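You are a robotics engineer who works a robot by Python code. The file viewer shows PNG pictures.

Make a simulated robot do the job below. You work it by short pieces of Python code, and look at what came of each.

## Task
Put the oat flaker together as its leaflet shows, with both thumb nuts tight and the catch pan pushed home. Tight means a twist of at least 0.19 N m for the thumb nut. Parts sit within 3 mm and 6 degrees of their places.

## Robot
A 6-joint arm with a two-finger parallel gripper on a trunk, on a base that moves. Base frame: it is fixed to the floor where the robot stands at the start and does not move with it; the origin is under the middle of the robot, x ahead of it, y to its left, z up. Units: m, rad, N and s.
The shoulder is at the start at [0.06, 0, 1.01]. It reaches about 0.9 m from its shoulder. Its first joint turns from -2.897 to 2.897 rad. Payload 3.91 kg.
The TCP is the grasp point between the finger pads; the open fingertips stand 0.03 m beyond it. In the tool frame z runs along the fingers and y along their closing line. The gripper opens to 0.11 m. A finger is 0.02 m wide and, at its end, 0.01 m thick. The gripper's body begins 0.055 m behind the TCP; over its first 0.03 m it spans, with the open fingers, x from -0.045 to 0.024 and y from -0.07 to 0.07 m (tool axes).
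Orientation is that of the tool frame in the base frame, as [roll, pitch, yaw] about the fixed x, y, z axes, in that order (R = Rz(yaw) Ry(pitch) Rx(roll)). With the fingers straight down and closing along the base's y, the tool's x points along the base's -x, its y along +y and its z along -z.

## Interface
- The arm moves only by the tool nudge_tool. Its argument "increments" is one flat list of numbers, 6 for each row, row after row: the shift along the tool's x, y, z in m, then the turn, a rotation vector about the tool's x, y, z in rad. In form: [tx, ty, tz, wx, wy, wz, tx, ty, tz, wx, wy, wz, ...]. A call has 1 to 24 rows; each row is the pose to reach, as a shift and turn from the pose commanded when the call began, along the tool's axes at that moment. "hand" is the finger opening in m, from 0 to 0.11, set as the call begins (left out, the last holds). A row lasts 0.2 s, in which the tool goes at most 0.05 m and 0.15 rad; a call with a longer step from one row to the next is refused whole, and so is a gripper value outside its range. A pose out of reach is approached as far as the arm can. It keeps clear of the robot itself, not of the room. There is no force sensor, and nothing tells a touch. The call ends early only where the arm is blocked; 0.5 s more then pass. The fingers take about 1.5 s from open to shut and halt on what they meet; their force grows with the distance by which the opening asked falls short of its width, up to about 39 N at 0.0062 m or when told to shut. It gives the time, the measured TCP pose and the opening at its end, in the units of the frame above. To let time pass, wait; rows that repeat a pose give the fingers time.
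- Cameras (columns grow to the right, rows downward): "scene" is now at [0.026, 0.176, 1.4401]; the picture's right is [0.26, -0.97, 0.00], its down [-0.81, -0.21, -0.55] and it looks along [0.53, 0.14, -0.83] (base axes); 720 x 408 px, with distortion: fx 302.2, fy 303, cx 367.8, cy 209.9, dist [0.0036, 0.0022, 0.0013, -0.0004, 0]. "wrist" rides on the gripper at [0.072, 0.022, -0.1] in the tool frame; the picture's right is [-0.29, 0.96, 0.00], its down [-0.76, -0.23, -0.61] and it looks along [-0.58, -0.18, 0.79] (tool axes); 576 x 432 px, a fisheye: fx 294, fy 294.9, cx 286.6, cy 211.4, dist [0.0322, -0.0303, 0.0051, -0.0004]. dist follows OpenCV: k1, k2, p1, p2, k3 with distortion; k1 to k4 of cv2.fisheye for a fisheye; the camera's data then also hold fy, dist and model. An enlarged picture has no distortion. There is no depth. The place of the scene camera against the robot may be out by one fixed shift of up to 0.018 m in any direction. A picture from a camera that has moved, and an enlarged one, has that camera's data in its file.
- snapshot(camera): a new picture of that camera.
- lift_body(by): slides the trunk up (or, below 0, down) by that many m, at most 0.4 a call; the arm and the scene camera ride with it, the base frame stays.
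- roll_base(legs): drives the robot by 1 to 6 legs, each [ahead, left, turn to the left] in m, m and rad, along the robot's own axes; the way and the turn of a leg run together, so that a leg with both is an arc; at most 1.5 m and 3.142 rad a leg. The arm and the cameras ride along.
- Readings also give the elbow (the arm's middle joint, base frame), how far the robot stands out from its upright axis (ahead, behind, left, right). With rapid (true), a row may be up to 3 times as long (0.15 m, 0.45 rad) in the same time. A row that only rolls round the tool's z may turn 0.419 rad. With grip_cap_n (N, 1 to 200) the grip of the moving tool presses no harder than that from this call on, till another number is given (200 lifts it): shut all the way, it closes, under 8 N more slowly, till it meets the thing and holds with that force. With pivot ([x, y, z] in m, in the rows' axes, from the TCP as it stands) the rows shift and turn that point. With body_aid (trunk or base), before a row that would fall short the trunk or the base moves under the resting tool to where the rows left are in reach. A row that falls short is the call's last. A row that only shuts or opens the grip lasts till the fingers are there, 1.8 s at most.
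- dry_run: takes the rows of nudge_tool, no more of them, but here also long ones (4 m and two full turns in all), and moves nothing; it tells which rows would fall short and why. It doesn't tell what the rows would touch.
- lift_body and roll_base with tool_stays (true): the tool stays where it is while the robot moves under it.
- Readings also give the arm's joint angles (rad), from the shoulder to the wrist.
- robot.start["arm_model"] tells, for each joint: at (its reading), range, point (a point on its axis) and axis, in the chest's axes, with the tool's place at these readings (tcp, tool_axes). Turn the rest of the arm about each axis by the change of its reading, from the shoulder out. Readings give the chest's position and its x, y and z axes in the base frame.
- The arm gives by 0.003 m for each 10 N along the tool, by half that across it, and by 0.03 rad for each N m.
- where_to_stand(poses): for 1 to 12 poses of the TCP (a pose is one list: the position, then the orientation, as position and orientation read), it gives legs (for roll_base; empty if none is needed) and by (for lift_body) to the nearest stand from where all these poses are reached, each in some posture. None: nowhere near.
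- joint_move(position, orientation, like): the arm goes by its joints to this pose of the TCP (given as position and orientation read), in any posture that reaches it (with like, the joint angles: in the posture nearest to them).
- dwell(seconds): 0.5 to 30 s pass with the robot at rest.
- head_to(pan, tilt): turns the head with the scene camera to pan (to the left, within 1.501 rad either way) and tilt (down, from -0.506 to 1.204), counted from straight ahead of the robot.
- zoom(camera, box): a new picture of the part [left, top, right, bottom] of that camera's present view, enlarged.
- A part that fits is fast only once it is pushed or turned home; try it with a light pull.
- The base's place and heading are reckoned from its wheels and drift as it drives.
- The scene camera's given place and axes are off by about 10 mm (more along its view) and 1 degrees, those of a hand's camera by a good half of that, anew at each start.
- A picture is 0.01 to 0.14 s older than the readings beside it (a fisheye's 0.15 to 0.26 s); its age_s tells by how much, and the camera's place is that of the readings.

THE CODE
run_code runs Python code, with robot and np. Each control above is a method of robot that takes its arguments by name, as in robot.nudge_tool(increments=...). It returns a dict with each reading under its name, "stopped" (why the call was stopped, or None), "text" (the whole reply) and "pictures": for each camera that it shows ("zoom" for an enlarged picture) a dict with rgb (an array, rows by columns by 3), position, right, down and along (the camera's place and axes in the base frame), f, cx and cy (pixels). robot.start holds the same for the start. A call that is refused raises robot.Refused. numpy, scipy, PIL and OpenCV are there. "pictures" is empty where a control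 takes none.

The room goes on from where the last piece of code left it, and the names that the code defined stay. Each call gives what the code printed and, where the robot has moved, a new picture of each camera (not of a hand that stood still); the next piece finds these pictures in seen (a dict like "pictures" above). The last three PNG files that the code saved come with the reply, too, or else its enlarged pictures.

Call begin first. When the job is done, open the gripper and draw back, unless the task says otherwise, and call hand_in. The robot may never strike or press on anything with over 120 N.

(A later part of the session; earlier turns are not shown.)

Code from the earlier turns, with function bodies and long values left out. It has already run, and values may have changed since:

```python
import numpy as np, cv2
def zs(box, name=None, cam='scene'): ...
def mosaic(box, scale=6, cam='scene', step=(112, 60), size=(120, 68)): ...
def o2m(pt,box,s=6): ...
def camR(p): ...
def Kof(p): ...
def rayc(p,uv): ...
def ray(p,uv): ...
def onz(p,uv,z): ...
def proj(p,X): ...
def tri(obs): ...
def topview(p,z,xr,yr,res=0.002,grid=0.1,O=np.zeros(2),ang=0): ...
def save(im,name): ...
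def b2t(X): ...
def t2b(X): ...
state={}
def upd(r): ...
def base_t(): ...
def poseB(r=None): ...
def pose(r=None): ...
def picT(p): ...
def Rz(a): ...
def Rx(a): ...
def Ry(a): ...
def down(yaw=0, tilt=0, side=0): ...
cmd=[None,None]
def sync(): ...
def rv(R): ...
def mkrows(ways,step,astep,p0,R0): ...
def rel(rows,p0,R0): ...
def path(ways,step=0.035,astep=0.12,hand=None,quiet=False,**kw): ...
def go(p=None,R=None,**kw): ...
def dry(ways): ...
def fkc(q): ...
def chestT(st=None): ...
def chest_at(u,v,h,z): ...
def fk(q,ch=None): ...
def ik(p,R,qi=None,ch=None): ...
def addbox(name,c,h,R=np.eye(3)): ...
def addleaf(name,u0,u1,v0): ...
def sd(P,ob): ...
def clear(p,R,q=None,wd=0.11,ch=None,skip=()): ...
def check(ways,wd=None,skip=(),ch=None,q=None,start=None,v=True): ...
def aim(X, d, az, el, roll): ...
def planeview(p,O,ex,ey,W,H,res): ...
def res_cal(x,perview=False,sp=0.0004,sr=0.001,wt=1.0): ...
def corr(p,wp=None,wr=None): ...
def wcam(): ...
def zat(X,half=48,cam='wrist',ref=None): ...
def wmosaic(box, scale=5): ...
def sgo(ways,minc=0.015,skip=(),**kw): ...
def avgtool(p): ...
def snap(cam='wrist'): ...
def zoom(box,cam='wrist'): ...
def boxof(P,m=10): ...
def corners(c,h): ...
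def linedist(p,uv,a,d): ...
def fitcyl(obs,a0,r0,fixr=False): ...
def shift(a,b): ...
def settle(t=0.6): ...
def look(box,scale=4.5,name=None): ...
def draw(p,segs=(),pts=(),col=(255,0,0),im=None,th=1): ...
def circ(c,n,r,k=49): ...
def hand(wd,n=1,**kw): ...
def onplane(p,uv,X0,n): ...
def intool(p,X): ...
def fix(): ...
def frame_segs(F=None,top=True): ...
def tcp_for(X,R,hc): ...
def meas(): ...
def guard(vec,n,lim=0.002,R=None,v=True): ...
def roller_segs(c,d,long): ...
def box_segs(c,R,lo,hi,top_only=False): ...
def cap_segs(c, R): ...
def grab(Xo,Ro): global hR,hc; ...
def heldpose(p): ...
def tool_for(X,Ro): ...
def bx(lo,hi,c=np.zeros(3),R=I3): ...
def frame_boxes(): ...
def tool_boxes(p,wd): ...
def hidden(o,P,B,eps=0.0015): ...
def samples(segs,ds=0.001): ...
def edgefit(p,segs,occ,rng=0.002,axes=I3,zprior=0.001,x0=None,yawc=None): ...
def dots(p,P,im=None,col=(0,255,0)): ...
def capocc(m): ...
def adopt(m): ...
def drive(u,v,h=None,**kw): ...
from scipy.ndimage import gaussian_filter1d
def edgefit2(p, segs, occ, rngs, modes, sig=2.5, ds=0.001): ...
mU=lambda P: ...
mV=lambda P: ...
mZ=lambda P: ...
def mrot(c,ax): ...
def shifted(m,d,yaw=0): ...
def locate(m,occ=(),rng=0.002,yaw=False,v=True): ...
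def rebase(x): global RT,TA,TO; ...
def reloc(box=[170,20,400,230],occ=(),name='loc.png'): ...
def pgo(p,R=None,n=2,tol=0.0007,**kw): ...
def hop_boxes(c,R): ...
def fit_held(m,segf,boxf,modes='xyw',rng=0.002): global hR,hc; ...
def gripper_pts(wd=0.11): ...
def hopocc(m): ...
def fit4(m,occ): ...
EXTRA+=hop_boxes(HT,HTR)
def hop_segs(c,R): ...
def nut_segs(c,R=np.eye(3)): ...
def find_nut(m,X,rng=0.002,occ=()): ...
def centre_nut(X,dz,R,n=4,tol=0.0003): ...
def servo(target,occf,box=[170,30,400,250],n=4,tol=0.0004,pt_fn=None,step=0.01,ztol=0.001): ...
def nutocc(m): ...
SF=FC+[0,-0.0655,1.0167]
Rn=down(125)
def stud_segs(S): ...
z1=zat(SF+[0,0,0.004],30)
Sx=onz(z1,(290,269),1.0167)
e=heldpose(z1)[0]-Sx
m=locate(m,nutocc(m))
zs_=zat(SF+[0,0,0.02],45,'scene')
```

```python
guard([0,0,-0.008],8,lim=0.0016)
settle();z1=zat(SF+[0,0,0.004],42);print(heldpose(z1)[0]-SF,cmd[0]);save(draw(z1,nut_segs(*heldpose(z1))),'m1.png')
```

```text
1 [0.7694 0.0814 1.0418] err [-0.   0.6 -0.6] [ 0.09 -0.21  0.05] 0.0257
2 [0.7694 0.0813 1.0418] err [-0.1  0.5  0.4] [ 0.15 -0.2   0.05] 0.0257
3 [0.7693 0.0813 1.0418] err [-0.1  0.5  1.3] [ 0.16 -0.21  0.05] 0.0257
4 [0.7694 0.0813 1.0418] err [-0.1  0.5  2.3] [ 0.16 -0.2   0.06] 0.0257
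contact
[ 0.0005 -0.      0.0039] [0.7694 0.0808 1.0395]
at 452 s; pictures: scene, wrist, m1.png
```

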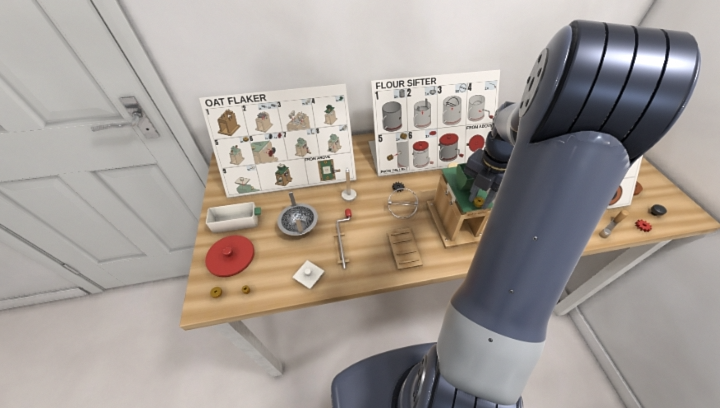

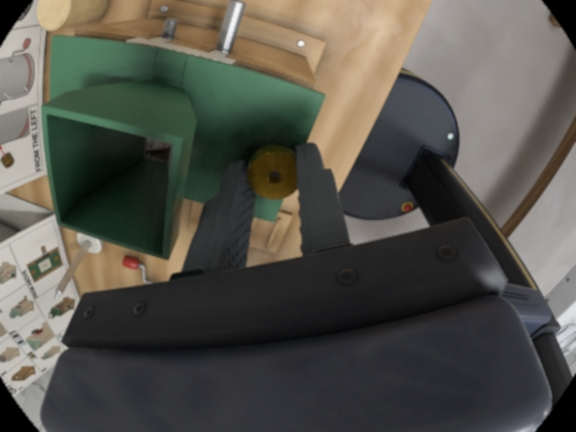

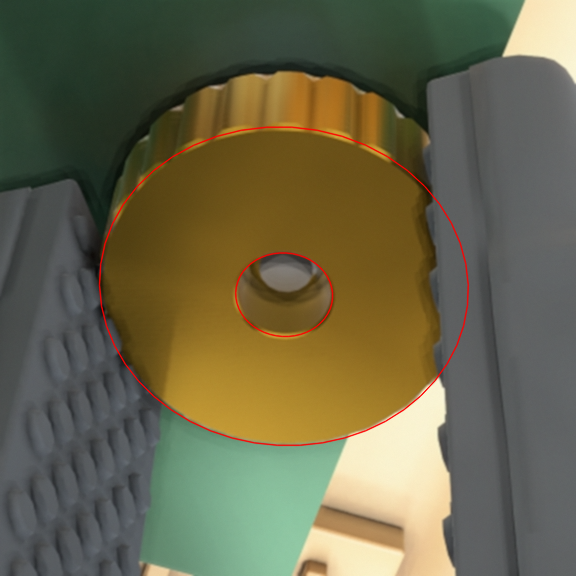

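```python
def yaw_of(R): x=R[:,0];return np.degrees(np.arctan2(x[0],-x[1]))
def twist(deg,n,pitch=0.0,lim=0.9,astep=0.2,v=True):
    for i in range(n):
        go(cmd[0]-[0,0,pitch*deg/n/360],cmd[1]@Rz(deg/n),quiet=True,astep=astep)
        pt,Rt=meas();er=np.degrees(rv(cmd[1].T@Rt));e=pt-cmd[0]
        if v: print('J7 %.2f'%state['joint angles'][6],pt,'err',np.round(e*1000,1),'rot',np.round(er,2),state['gripper_width'])
        if -er[2]*np.sign(deg)>lim: print('lag');return False
    return True
twist(315,7,pitch=0.001)
settle();z1=zat(SF+[0,0,0.004],42);print(heldpose(z1)[0]-SF,cmd[0]);save(draw(z1,nut_segs(*heldpose(z1))),'m1.png')
```

```text
J7 -1.94 [0.7682 0.0813 1.0421] err [-1.2  0.5  2.8] rot [ 0.23  0.62 -0.24] 0.0257
J7 -1.16 [0.7686 0.0816 1.0419] err [-0.8  0.8  2.7] rot [ 0.27  0.12 -0.12] 0.0257
J7 -0.38 [0.7695 0.0813 1.0422] err [0.1 0.5 3.1] rot [ 0.39 -0.22 -0.48] 0.0257
J7 0.42 [0.7698 0.0814 1.0419] err [0.4 0.6 2.9] rot [ 0.14 -0.72 -0.26] 0.0254
J7 1.20 [0.7698 0.0811 1.0421] err [0.4 0.4 3.2] rot [-0.06 -0.38 -0.44] 0.0254
J7 1.99 [0.7702 0.0814 1.0418] err [0.8 0.6 3.1] rot [-0.24 -0.28 -0.28] 0.0254
J7 2.77 [0.7704 0.0816 1.041 ] err [1.  0.8 2.4] rot [-0.42 -0.19 -0.26] 0.0254
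[0.0014 0.0003 0.0031] [0.7694 0.0808 1.0386]
at 464 s; pictures: scene, wrist, m1.png
```

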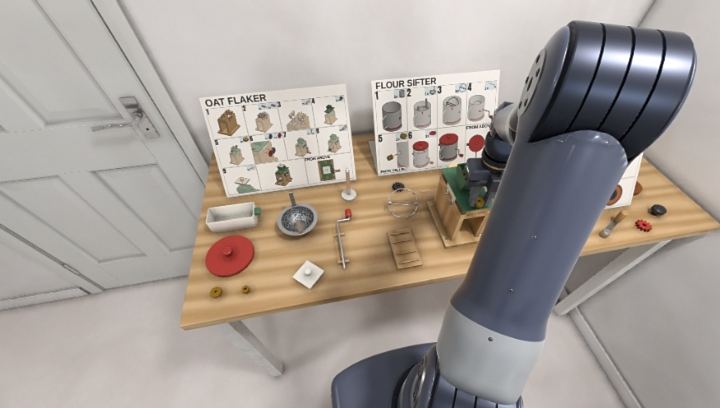

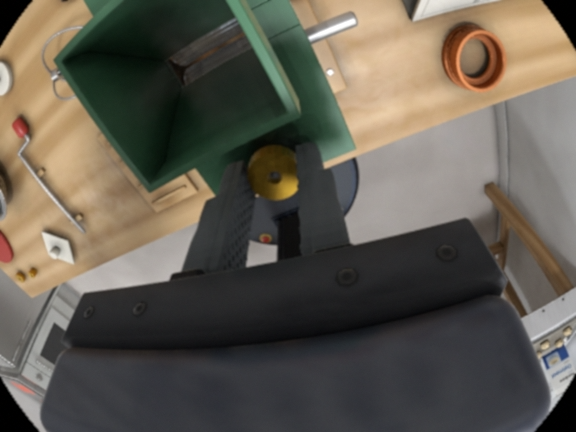

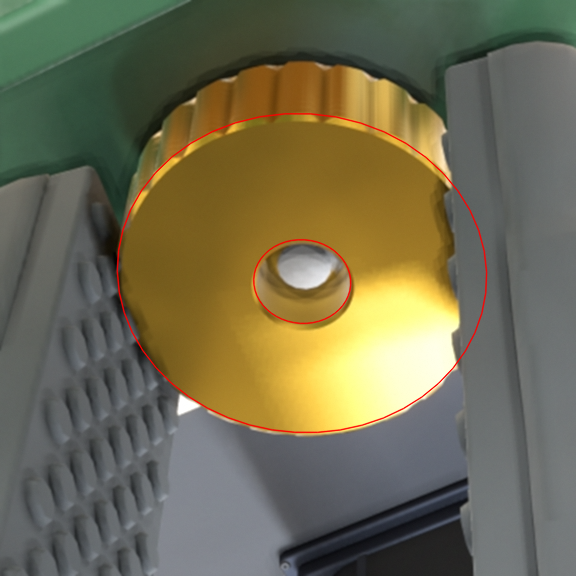

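```python
p0=cmd[0].copy()
guard([0,0,0.005],3,lim=0.004)
go(p0+[0,0,0.0024]);print(meas()[0])
```

```text
1 [0.7704 0.0816 1.041 ] err [1.  0.8 0.7] [-0.34 -0.37  0.25] 0.0254
2 [0.7704 0.0816 1.041 ] err [ 1.   0.8 -0.9] [-0.35 -0.38  0.25] 0.0254
3 [0.7704 0.0816 1.041 ] err [ 1.   0.8 -2.6] [-0.28 -0.37  0.25] 0.0254
at [0.7701 0.0817 1.0415] err mm [0.6 0.9 0.5] deg [-0.4  -0.3   0.27] w 0.0254
[0.7704 0.0816 1.041 ]
at 468 s; pictures: scene, wrist
```

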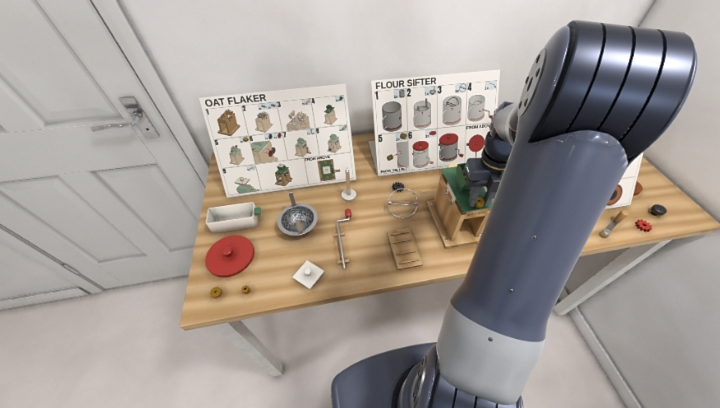

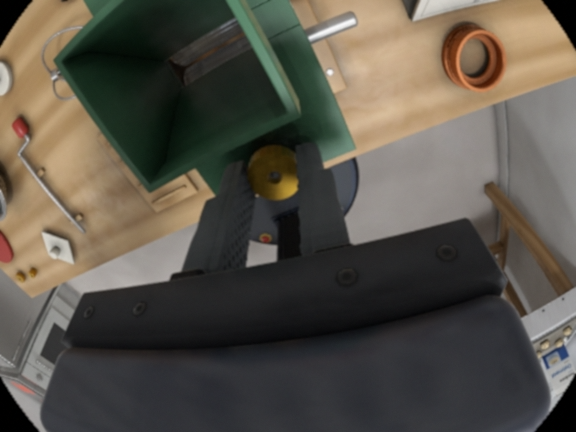

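```python
def rewind(to=-2.75,op=0.033):
    hand(op)
    d=np.degrees(to-state['joint angles'][6])
    n=int(np.ceil(abs(d)/100))
    path([(cmd[0],cmd[1]@Rz(d*i/n)) for i in range(1,n+1)],astep=0.35,quiet=True);settle()
cmd_axis=cmd[0]+[0.0002,0.0004,0]
hand(0.033);go(cmd_axis,quiet=True);rewind();print(meas()[0],state['joint angles'][6])
hand(0.0,grip_cap_n=25)
go(cmd[0]-[0,0,0.0006],quiet=True)
twist(315,7,pitch=0.001)
settle();z1=zat(SF+[0,0,0.004],42);print(heldpose(z1)[0]-SF,cmd[0]);save(draw(z1,nut_segs(*heldpose(z1))),'m1.png')
```

```text
width 0.0335
width 0.0335
[0.7681 0.0814 1.0395] -2.749
width 0.0259
J7 -1.96 [0.7684 0.0819 1.0409] err [-1.2  0.7  0.7] rot [-0.11  0.28 -0.12] 0.0259
J7 -1.18 [0.7683 0.0822 1.0402] err [-1.3  1.   0. ] rot [ 0.03  0.19 -0.09] 0.0259
J7 -0.39 [0.768  0.0823 1.0405] err [-1.6  1.1  0.5] rot [ 0.35  0.27 -0.02] 0.0259
J7 0.39 [0.7692 0.0816 1.04  ] err [-0.4  0.4  0.1] rot [ 0.31 -0.2  -0.02] 0.0259
J7 1.18 [0.7691 0.0813 1.0397] err [-0.6  0.1 -0. ] rot [ 0.09 -0.27 -0.18] 0.0259
J7 1.96 [0.7691 0.0814 1.0393] err [-0.5  0.2 -0.4] rot [-0.2  -0.17 -0.14] 0.0259
J7 2.75 [0.7695 0.0812 1.0391] err [-0.1  0.  -0.4] rot [-0.4  -0.35  0.05] 0.0259
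[ 0.0005 -0.0001  0.0012] [0.7696 0.0812 1.0395]
at 488 s; pictures: scene, wrist, m1.png
```

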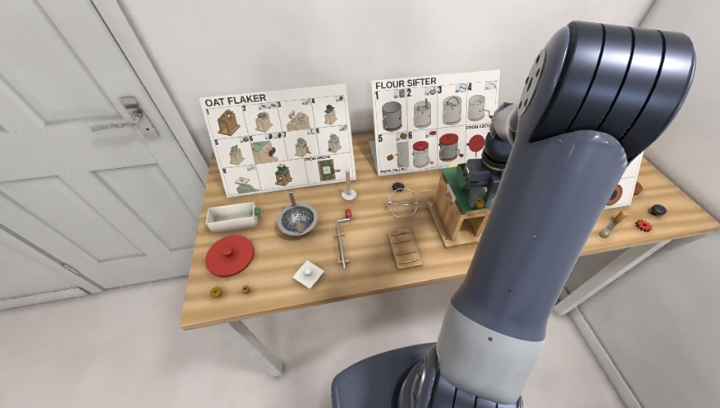

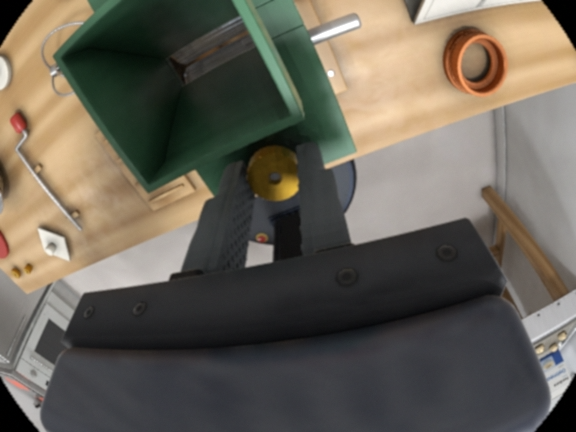

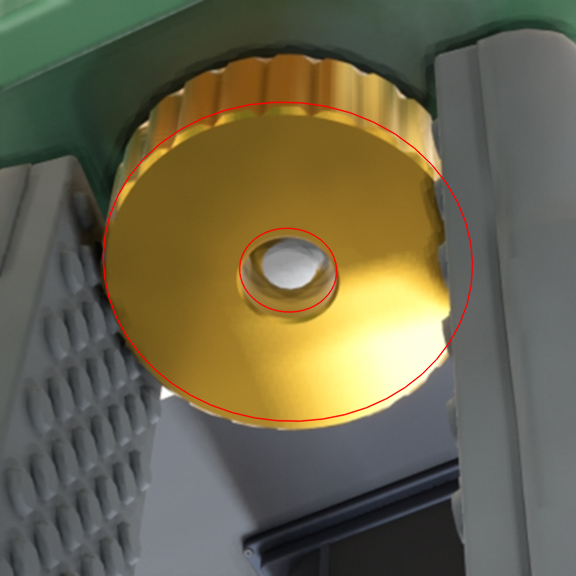

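```python
NB=[232,135,316,219]
def strip():
    z=zoom(NB);pt,Rt=z['tool']
    th=np.radians(np.linspace(-40,70,440));zs__=np.linspace(0.0215,0.0275,24)
    P=np.array([[0.0133*np.cos(t),0.0133*np.sin(t),zz] for zz in zs__ for t in th])@Rt.T+pt
    uv=proj(z,P).astype(np.float32).reshape(24,440,2)
    im=cv2.remap(z['rgb'],uv[...,0],uv[...,1],cv2.INTER_LINEAR);im[-1]=0;return im
def twist2(deg,n,pitch=0.001,lim=0.7,astep=0.15):
    S=[strip()];ok=True
    for i in range(n):
        ok=twist(deg/n,1,pitch,lim,astep);S.append(strip())
        if not ok: break
    save(cv2.resize(np.vstack(S),None,fx=2,fy=2,interpolation=cv2.INTER_CUBIC),'strips.png');return ok
rewind();hand(0.0,grip_cap_n=25)
twist2(315,14)
```

```text
width 0.0332
width 0.0253
J7 -2.36 [0.7698 0.0815 1.0393] err [ 0.2  0.3 -0.2] rot [-0.02  0.26 -0.31] 0.0252
J7 -1.97 [0.7692 0.081  1.0396] err [-0.4 -0.2  0.2] rot [ 0.18  0.42 -0.37] 0.0252
J7 -1.57 [0.7689 0.0809 1.0399] err [-0.8 -0.3  0.6] rot [ 0.32  0.43 -0.06] 0.0252
J7 -1.18 [0.7685 0.0805 1.0394] err [-1.1 -0.7  0.1] rot [ 0.29  0.1  -0.09] 0.0252
J7 -0.79 [0.7691 0.0803 1.0393] err [-0.5 -0.9  0.1] rot [ 0.28  0.05 -0.03] 0.0252
J7 -0.39 [0.7684 0.0817 1.0384] err [-1.3  0.5 -0.7] rot [ 0.36  0.06 -0.07] 0.0252
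J7 0.01 [0.7688 0.0817 1.0391] err [-0.8  0.5  0. ] rot [ 0.42 -0.08  0.05] 0.0252
J7 0.40 [0.7689 0.0814 1.039 ] err [-0.8  0.2 -0.1] rot [ 0.32 -0.2  -0.01] 0.0252
J7 0.79 [0.769  0.0812 1.0386] err [-0.6  0.  -0.3] rot [ 0.16 -0.34  0.09] 0.0252
J7 1.18 [0.7688 0.0826 1.0387] err [-0.9  1.4 -0.2] rot [-0.02 -0.28  0.14] 0.0252
J7 1.58 [0.7693 0.0822 1.039 ] err [-0.3  1.   0.2] rot [-0.28 -0.31  0.21] 0.0252
J7 1.97 [0.769  0.0817 1.0391] err [-0.6  0.5  0.3] rot [-0.41 -0.36  0.01] 0.0252
J7 2.36 [0.7698 0.0815 1.0391] err [0.2 0.4 0.4] rot [-0.42 -0.17  0.13] 0.0252
J7 2.75 [0.7697 0.0816 1.0394] err [0.1 0.4 0.7] rot [-0.32 -0.09 -0.23] 0.0252
at 514 s; pictures: scene, wrist, strips.png
```

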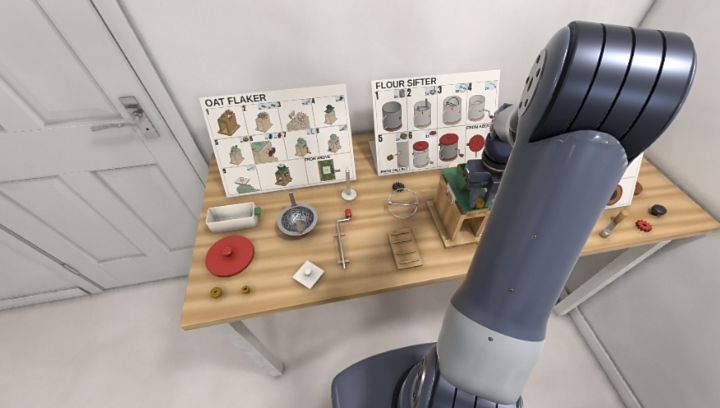

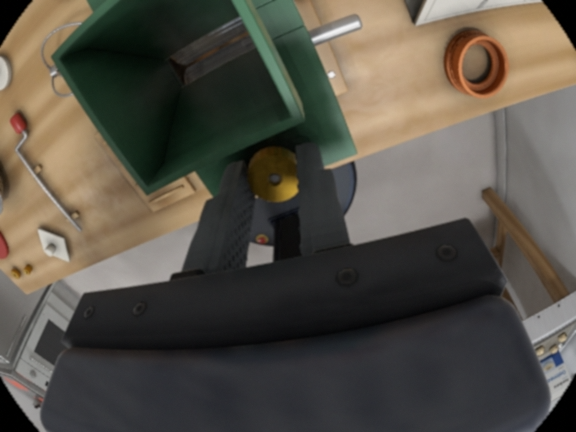

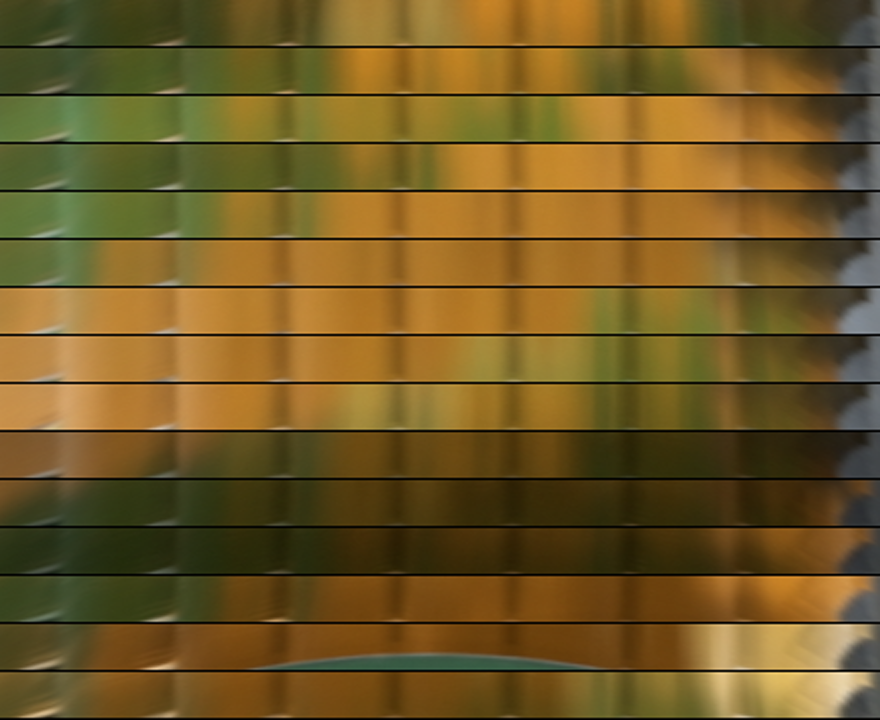

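```python
rewind();hand(0.0,grip_cap_n=25)
twist2(315,14,pitch=0.0006)
```

```text
width 0.0335
width 0.026
J7 -2.35 [0.7691 0.0804 1.0373] err [-0.5 -0.8 -1.3] rot [-0.27  0.18 -0.02] 0.026
J7 -1.96 [0.7686 0.0813 1.0374] err [-1.   0.1 -1.1] rot [-0.2   0.33 -0.11] 0.026
J7 -1.56 [0.7687 0.0817 1.0382] err [-1.   0.5 -0.3] rot [ 0.03  0.45 -0.02] 0.026
J7 -1.18 [0.7682 0.0821 1.0379] err [-1.4  0.9 -0.6] rot [ 0.08  0.32 -0.05] 0.026
J7 -0.78 [0.7686 0.081  1.0374] err [-1.  -0.2 -1. ] rot [ 0.26  0.41 -0.03] 0.026
J7 -0.39 [0.7683 0.0818 1.0375] err [-1.4  0.6 -0.9] rot [ 0.35  0.18 -0.05] 0.026
J7 0.00 [0.7692 0.0817 1.0381] err [-0.4  0.6 -0.3] rot [ 0.31 -0.04 -0.04] 0.026
J7 0.39 [0.7694 0.082  1.0376] err [-0.3  0.8 -0.7] rot [ 0.23 -0.08 -0.06] 0.026
J7 0.79 [0.7684 0.0812 1.0372] err [-1.2  0.  -1.1] rot [ 0.27 -0.16 -0.05] 0.026
J7 1.18 [0.7695 0.0812 1.0377] err [-0.1  0.  -0.5] rot [ 0.11 -0.43 -0.02] 0.026
J7 1.58 [0.7694 0.0816 1.0375] err [-0.2  0.4 -0.8] rot [ 0.05 -0.47 -0.05] 0.026
J7 1.97 [0.7694 0.0811 1.0377] err [-0.2 -0.1 -0.5] rot [-0.19 -0.22 -0.03] 0.026
J7 2.36 [0.7693 0.0816 1.037 ] err [-0.3  0.4 -1.2] rot [-0.24 -0.33 -0.18] 0.026
J7 2.76 [0.7691 0.0816 1.0371] err [-0.5  0.4 -1. ] rot [-0.39 -0.    0.04] 0.026
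at 541 s; pictures: scene, wrist, strips.png
```

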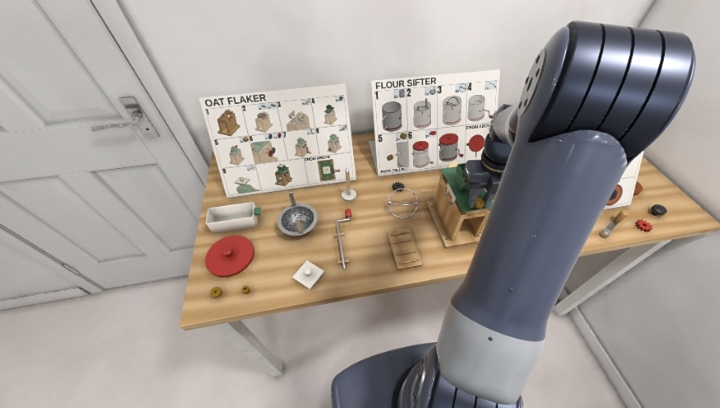

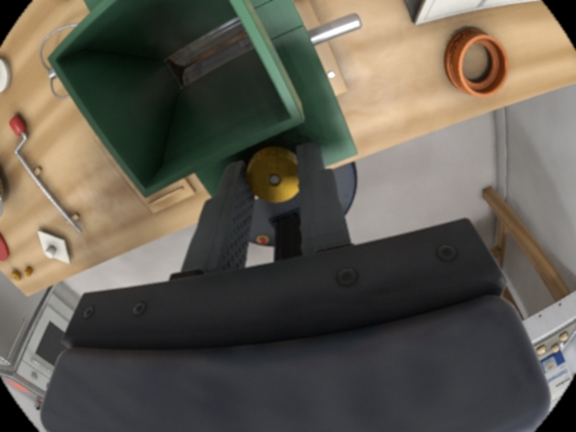

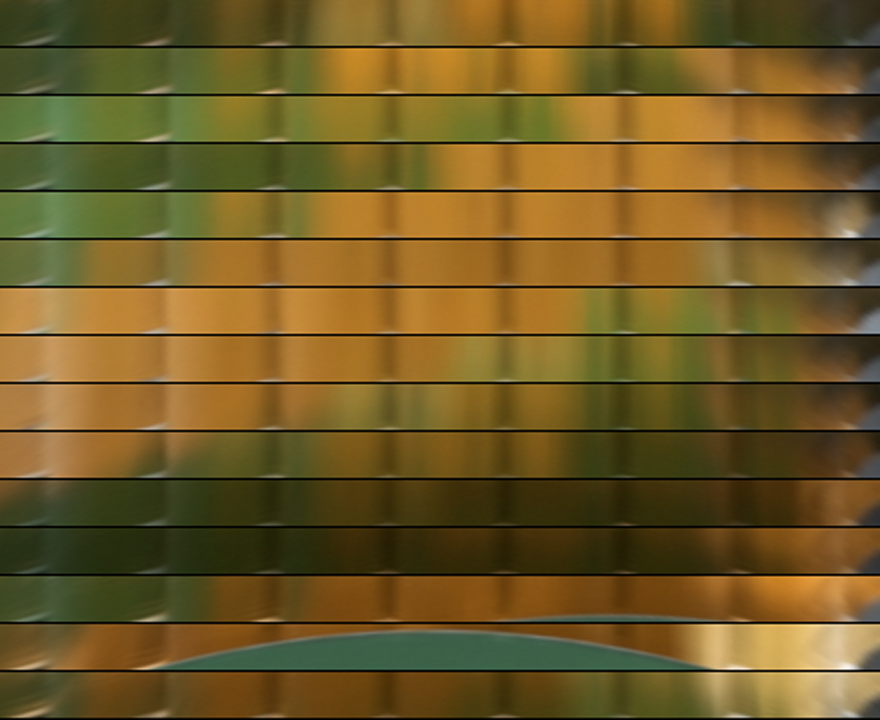

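```python
settle();z1=zoom(NB);save(z1['rgb'],'m1.png')
rewind();z2=zoom(NB);save(z2['rgb'],'m2.png')
zs_=zat(SF+[0,0,0.0],35,'scene');save(zs_['rgb'],'m3.png')
```

```text
width 0.033
at 547 s; pictures: scene, wrist, m1.png, m2.png, m3.png
```

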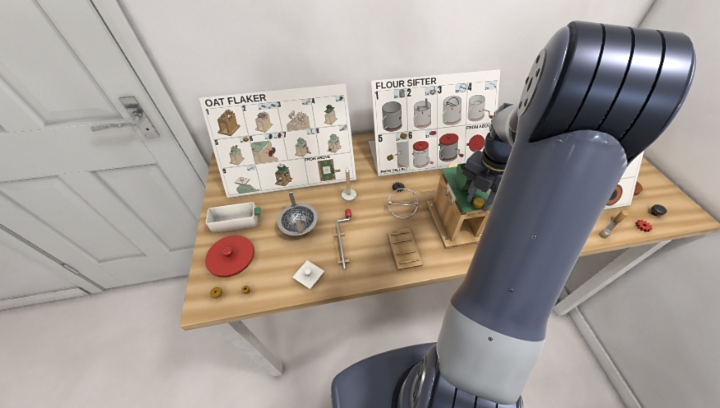

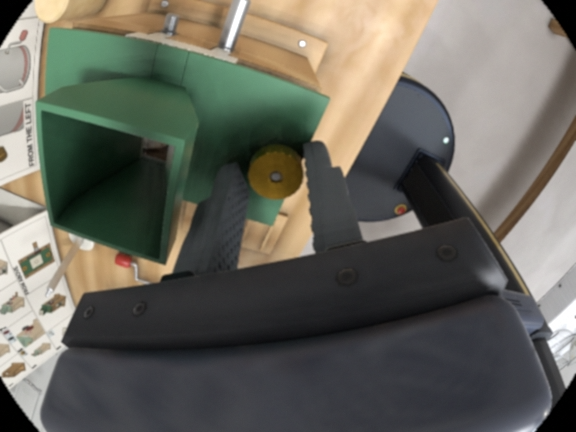

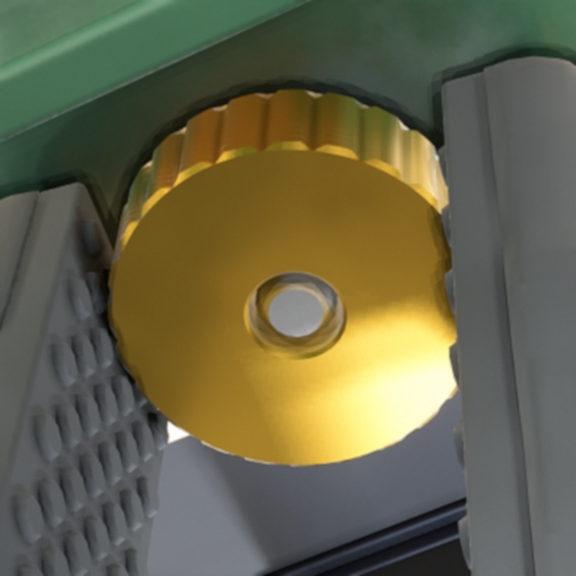

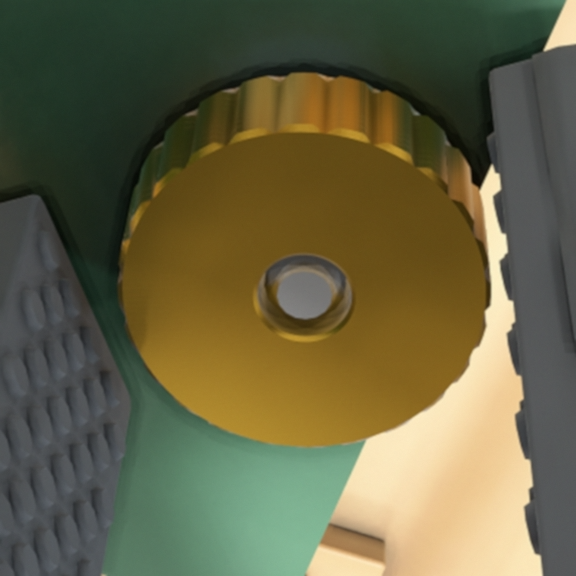

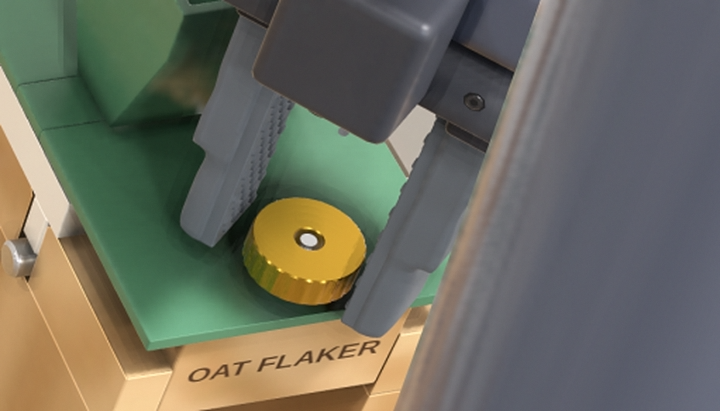

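```python
hand(0.0,grip_cap_n=25)
twist2(315,14,pitch=0.0006)
```

```text
width 0.0252
J7 -2.37 [0.7693 0.0809 1.0375] err [-0.3 -0.3 -0.5] rot [-0.25  0.21 -0.22] 0.0255
J7 -1.97 [0.7692 0.081  1.038 ] err [-0.4 -0.1 -0. ] rot [-0.14  0.33 -0.22] 0.0255
J7 -1.58 [0.7691 0.0809 1.0374] err [-0.5 -0.2 -0.6] rot [-0.16  0.38 -0.21] 0.0255
J7 -1.18 [0.7687 0.0814 1.038 ] err [-0.9  0.2 -0. ] rot [ 0.06  0.46 -0.03] 0.0255
J7 -0.79 [0.7688 0.0823 1.0373] err [-0.8  1.1 -0.6] rot [ 0.18  0.22 -0.21] 0.0255
J7 -0.39 [0.769  0.0818 1.0369] err [-0.6  0.6 -1. ] rot [0.33 0.2  0.18] 0.0255
J7 -0.01 [0.7692 0.0822 1.037 ] err [-0.4  1.  -0.8] rot [ 0.38  0.12 -0.03] 0.0255
J7 0.39 [0.7694 0.0819 1.0367] err [-0.3  0.7 -1.1] rot [ 0.34 -0.35 -0.03] 0.0255
J7 0.78 [0.7689 0.0823 1.0376] err [-0.7  1.1 -0.2] rot [ 0.24 -0.39 -0.34] 0.0255
J7 1.17 [0.769  0.0821 1.0377] err [-0.6  0.9 -0.1] rot [ 0.25 -0.38 -0.36] 0.0255
J7 1.56 [0.7691 0.082  1.038 ] err [-0.5  0.8  0.3] rot [ 0.19 -0.43 -0.35] 0.0255
J7 1.96 [0.7688 0.0818 1.0372] err [-0.8  0.6 -0.5] rot [ 0.01 -0.46 -0.04] 0.0255
J7 2.34 [0.7694 0.0815 1.0375] err [-0.2  0.3 -0.1] rot [ 0.01 -0.39 -0.35] 0.0258
J7 2.74 [0.7691 0.0817 1.0376] err [-0.5  0.5  0. ] rot [-0.21  0.21  0.19] 0.0256
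at 567 s; pictures: scene, wrist, strips.png
```

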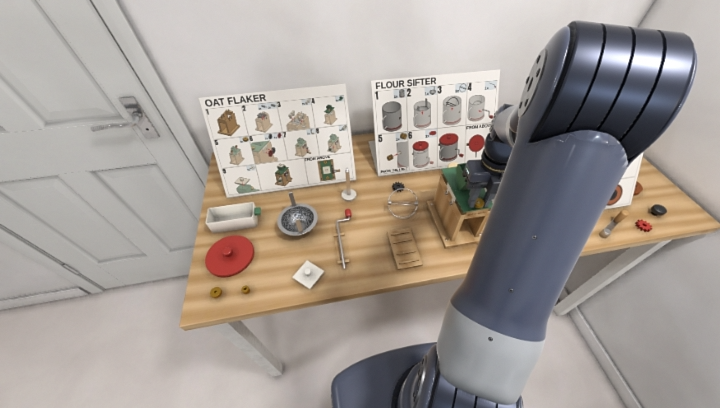

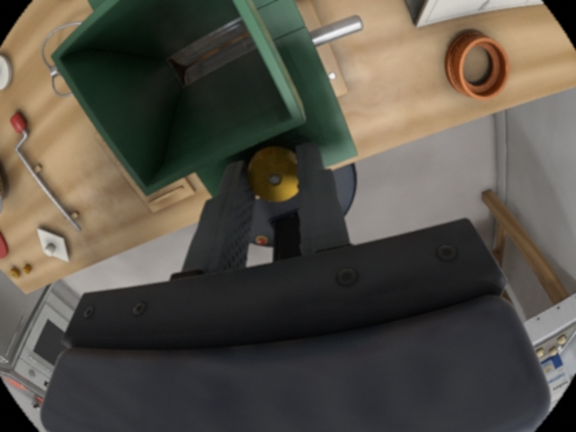

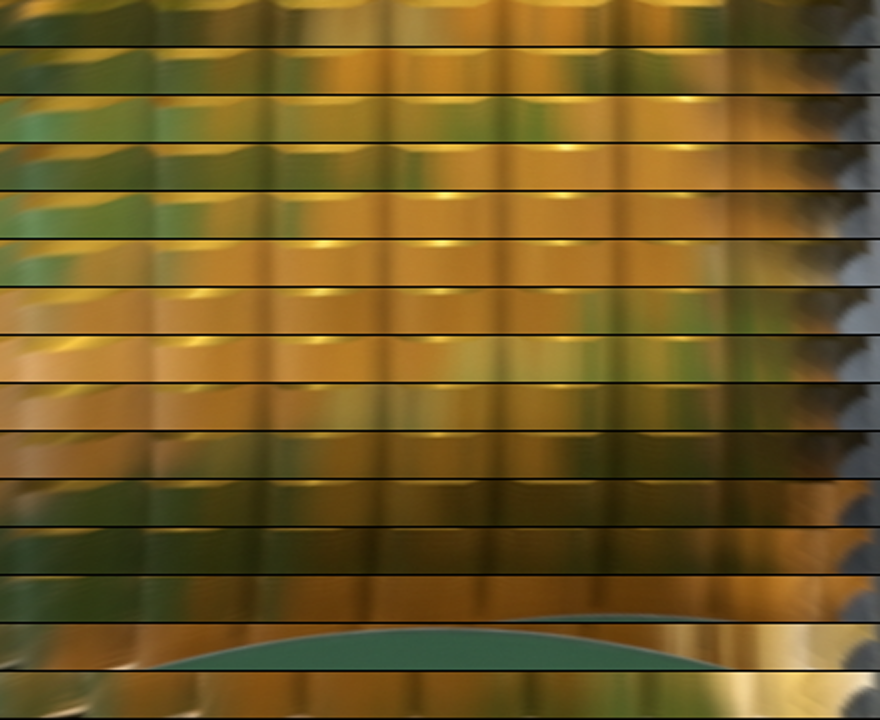

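```python
def phase(im):
    g=cv2.cvtColor(im,cv2.COLOR_RGB2GRAY).astype(float)[6:16].mean(0);g=np.log(g+5)
    h=(gaussian_filter1d(g,6)-gaussian_filter1d(g,1.5))[90:330]
    th=np.linspace(-40,70,440)[90:330];best=[]
    ph=np.arange(0,14.75,0.125)
    sc=[np.interp(np.arange(-15,42,14.6)+p-2.5,th,h).sum() for p in ph]
    return ph[int(np.argmax(sc))]
def snug(deg,n,astep=0.06):
    S=[strip()];print('phase',phase(S[0]))
    for i in range(n):
        r=go(cmd[0],cmd[1]@Rz(deg/n),quiet=True,astep=astep);pe,Re=pose();l0=np.degrees(rv(cmd[1].T@Re))[2];j0=state['joint angles'][6]
        pt,Rt=meas();S.append(strip())
        print('turned %.0f'%(deg*(i+1)/n),'lag at end %.2f settled %.2f'%(l0,np.degrees(rv(cmd[1].T@Rt))[2]),'J7',j0,state['joint angles'][6],'phase',phase(S[-1]),state['gripper_width'])
    save(cv2.resize(np.vstack(S),None,fx=2,fy=2,interpolation=cv2.INTER_CUBIC),'strips.png')
rewind(to=-0.9);hand(0.0,grip_cap_n=200);settle()
snug(60,15)
```

```text
width 0.0335
width 0.0255
phase 12.625
turned 4 lag at end -0.91 settled -0.57 J7 -0.848 -0.841 phase 10.625 0.0252
turned 8 lag at end -0.78 settled -0.42 J7 -0.773 -0.768 phase 10.0 0.0252
turned 12 lag at end -0.77 settled -0.50 J7 -0.705 -0.698 phase 9.5 0.0252
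turned 16 lag at end -0.70 settled -0.36 J7 -0.634 -0.63 phase 9.125 0.0252
turned 20 lag at end -0.92 settled -0.59 J7 -0.571 -0.562 phase 9.125 0.0252
turned 24 lag at end -1.02 settled -0.47 J7 -0.501 -0.492 phase 9.125 0.0252
turned 28 lag at end -0.90 settled -0.52 J7 -0.429 -0.422 phase 9.125 0.0252
turned 32 lag at end -0.77 settled -0.51 J7 -0.36 -0.353 phase 9.0 0.0252
turned 36 lag at end -1.11 settled -0.47 J7 -0.291 -0.283 phase 8.875 0.0252
turned 40 lag at end -1.04 settled -0.61 J7 -0.222 -0.213 phase 8.75 0.0252
turned 44 lag at end -1.14 settled -0.45 J7 -0.152 -0.14 phase 8.5 0.0252
turned 48 lag at end -1.07 settled -0.64 J7 -0.079 -0.07 phase 8.375 0.0255
turned 52 lag at end -1.06 settled -0.48 J7 -0.012 -0.003 phase 7.75 0.0252
turned 56 lag at end -1.00 settled -0.39 J7 0.059 0.07 phase 7.625 0.0252
turned 60 lag at end -0.87 settled -0.37 J7 0.133 0.141 phase 7.375 0.0252
at 591 s; pictures: scene, wrist, strips.png
```

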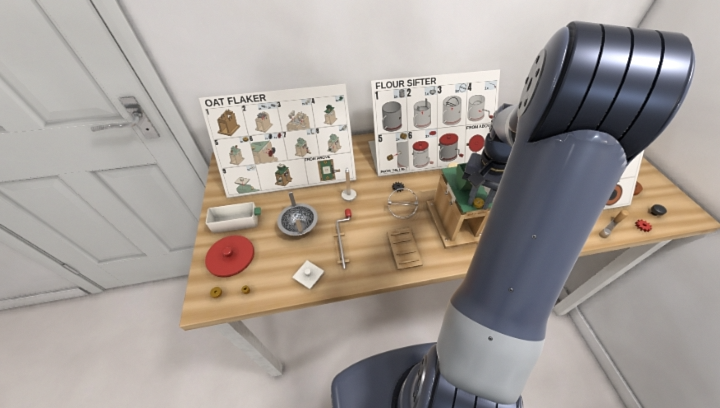

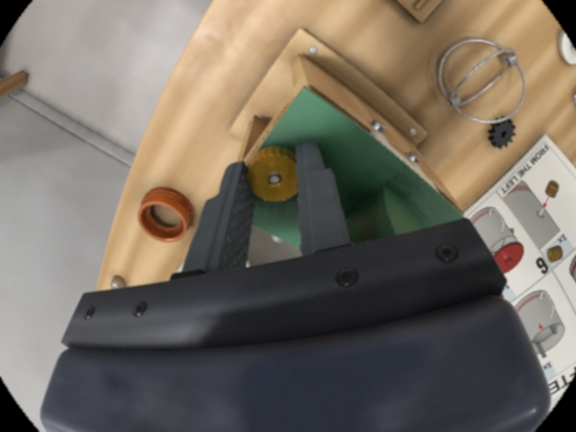

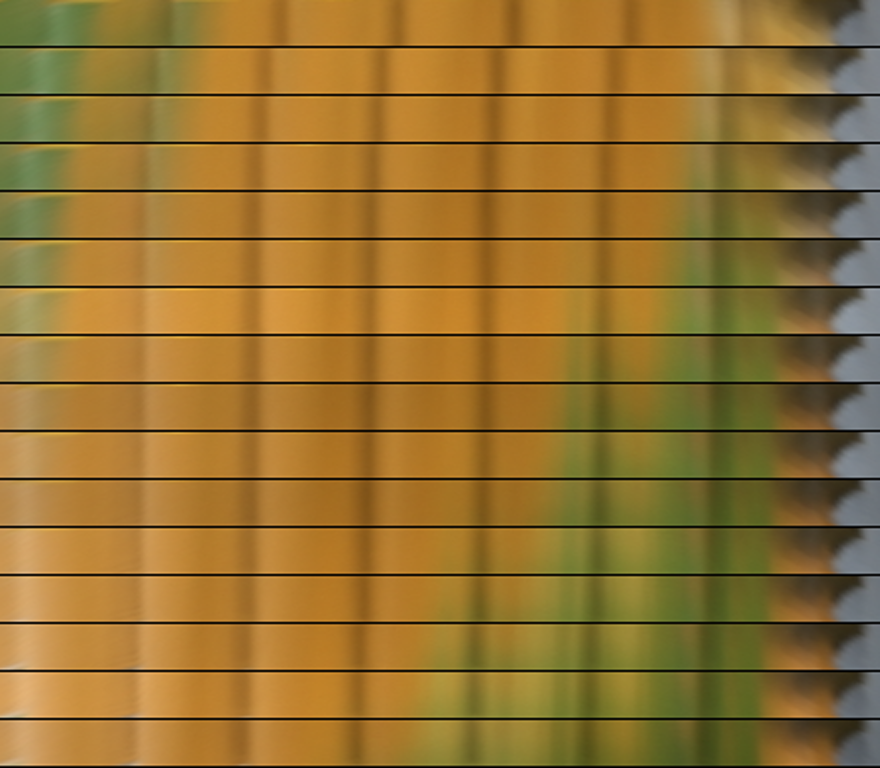

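```python
snug(60,15)
```

```text
phase 7.375
turned 4 lag at end -0.86 settled -0.41 J7 0.204 0.213 phase 6.75 0.0253
turned 8 lag at end -1.36 settled -0.64 J7 0.267 0.279 phase 6.5 0.0253
turned 12 lag at end -1.01 settled -0.61 J7 0.342 0.349 phase 3.625 0.0256
turned 16 lag at end -1.00 settled -0.51 J7 0.408 0.415 phase 0.375 0.0257
turned 20 lag at end -0.75 settled -0.35 J7 0.487 0.49 phase 12.875 0.0257
turned 24 lag at end -0.57 settled -0.49 J7 0.557 0.56 phase 8.75 0.0257
turned 28 lag at end -0.67 settled -0.53 J7 0.625 0.627 phase 6.125 0.0257
turned 32 lag at end -0.43 settled -0.38 J7 0.7 0.7 phase 3.25 0.0253
turned 36 lag at end -0.82 settled -0.69 J7 0.764 0.766 phase 13.125 0.0253
turned 40 lag at end -0.75 settled -0.42 J7 0.838 0.838 phase 8.625 0.0253
turned 44 lag at end -0.97 settled -0.52 J7 0.897 0.904 phase 7.0 0.0252
turned 48 lag at end -1.19 settled -0.69 J7 0.967 0.976 phase 5.125 0.0254
turned 52 lag at end -1.01 settled -0.63 J7 1.042 1.049 phase 2.875 0.0258
turned 56 lag at end -0.60 settled -0.46 J7 1.117 1.121 phase 14.625 0.0258
turned 60 lag at end -0.87 settled -0.62 J7 1.182 1.187 phase 11.375 0.0258
at 608 s; pictures: scene, wrist, strips.png
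```

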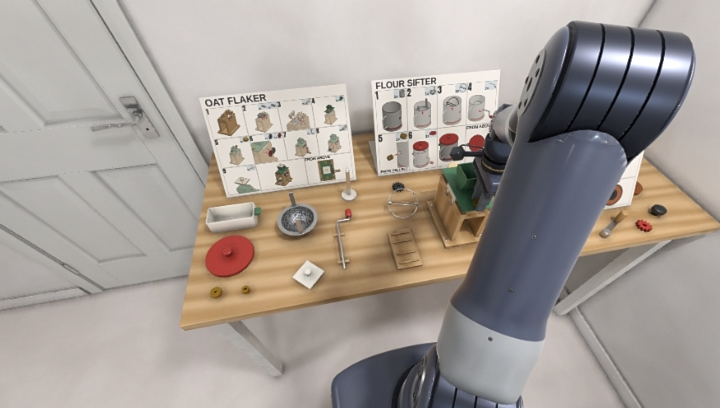

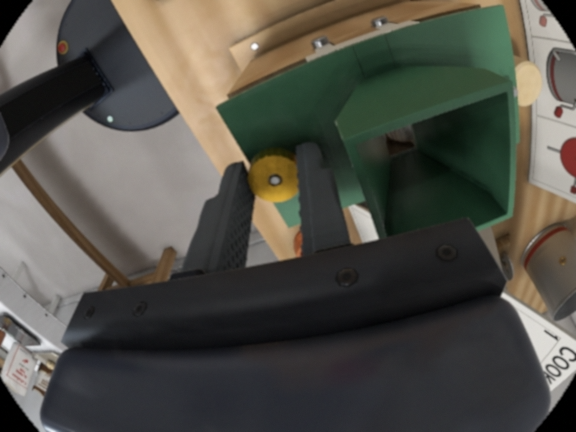

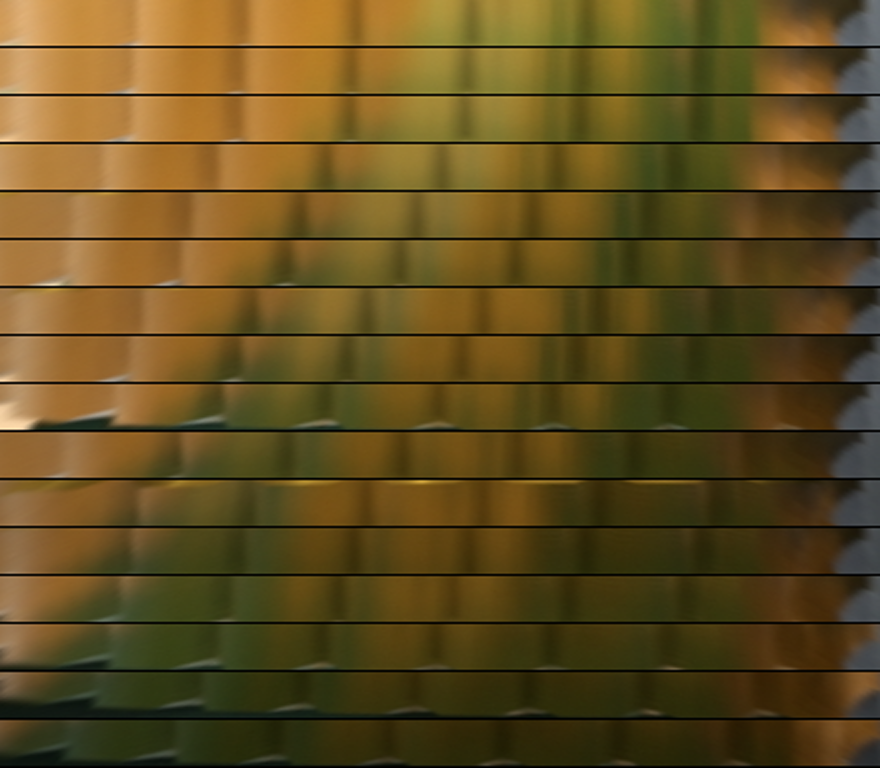

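```python
hand(0.033);p0=cmd[0].copy();print('free lag',np.degrees(rv(cmd[1].T@meas()[1])))
hand(0.0,grip_cap_n=10);settle();z0=meas()[0][2];zc=cmd[0][2]
for i in range(1,9):
    go(p0+[0,0,0.001*i],quiet=True);pt,Rt=meas();print(i,'rise %.1f'%((pt[2]-z0)*1000),'held back %.1f mm'%(i-(pt[2]-z0)*1000),state['gripper_width'])
hand(0.033,grip_cap_n=200);print('after release rise %.1f'%((meas()[0][2]-z0)*1000))
```

```text
width 0.0328
free lag [ 0.2355 -0.429  -0.0672]
width 0.0262
1 rise 0.0 held back 1.0 mm 0.0262
2 rise 0.1 held back 1.9 mm 0.0262
3 rise 2.2 held back 0.8 mm 0.0265
4 rise 3.0 held back 1.0 mm 0.0265
5 rise 3.2 held back 1.8 mm 0.0265
6 rise 4.6 held back 1.4 mm 0.0266
7 rise 6.7 held back 0.3 mm 0.0264
8 rise 7.1 held back 0.9 mm 0.0264
width 0.0333
after release rise 9.4
at 619 s; pictures: scene, wrist
```

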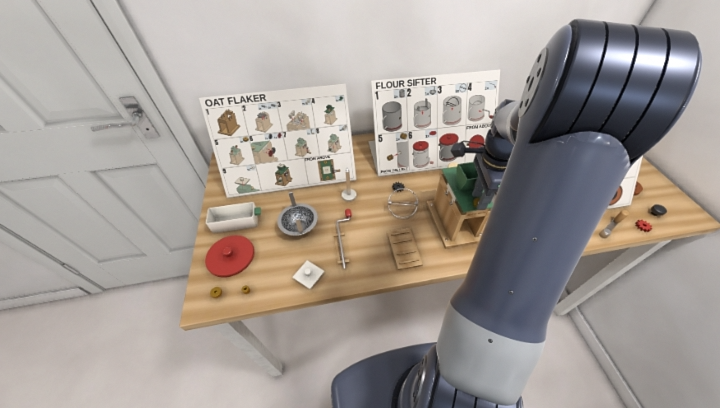

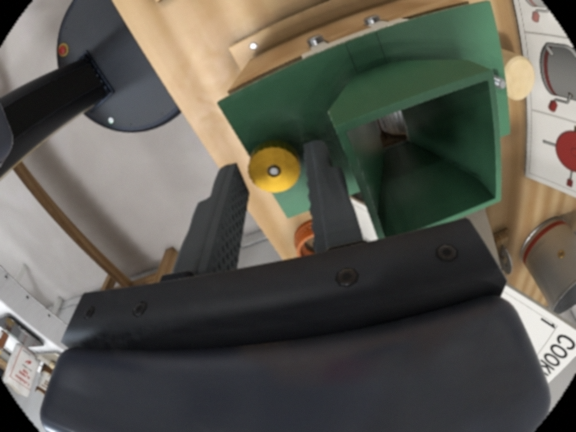

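```python
HELDP=np.zeros((0,4));fix()
go(cmd[0]+[0,0,0.05],step=0.015)
EXTRA.append(bx([-0.0135,-0.0135,-0.012],[0.0135,0.0135,0],SF))
s_=snap('scene');X=onz(s_,(215,291),0.864);print(X)
sgo([(SF+[0,-0.03,1.11-SF[2]],down(-60)),([0.6,0.03,1.08],down(0)),([0.2,0.03,1.0],down(0)),([X[0]+0.01,X[1]+0.003,0.93],down(0))],minc=0.008)
hand(0.04);m=look([180,60,400,200],5,'m1.png')
```

```text
at [0.7681 0.0816 1.0943] err mm [-0.4  0.2 -1.6] deg [0.07 0.03 0.03] w 0.0333
[0.0859 0.0398 0.864 ]
clear 0.016 hopper ikerr 0.0000 jmarg 0.77 [-0.88  1.05  0.    1.12 -0.    0.98  0.89]
at [0.0945 0.0413 0.9324] err mm [-1.4 -1.5  2.4] deg [-0.06 -0.03  0.04] w 0.0333
width 0.0403
at 631 s; pictures: scene, wrist, m1.png
```

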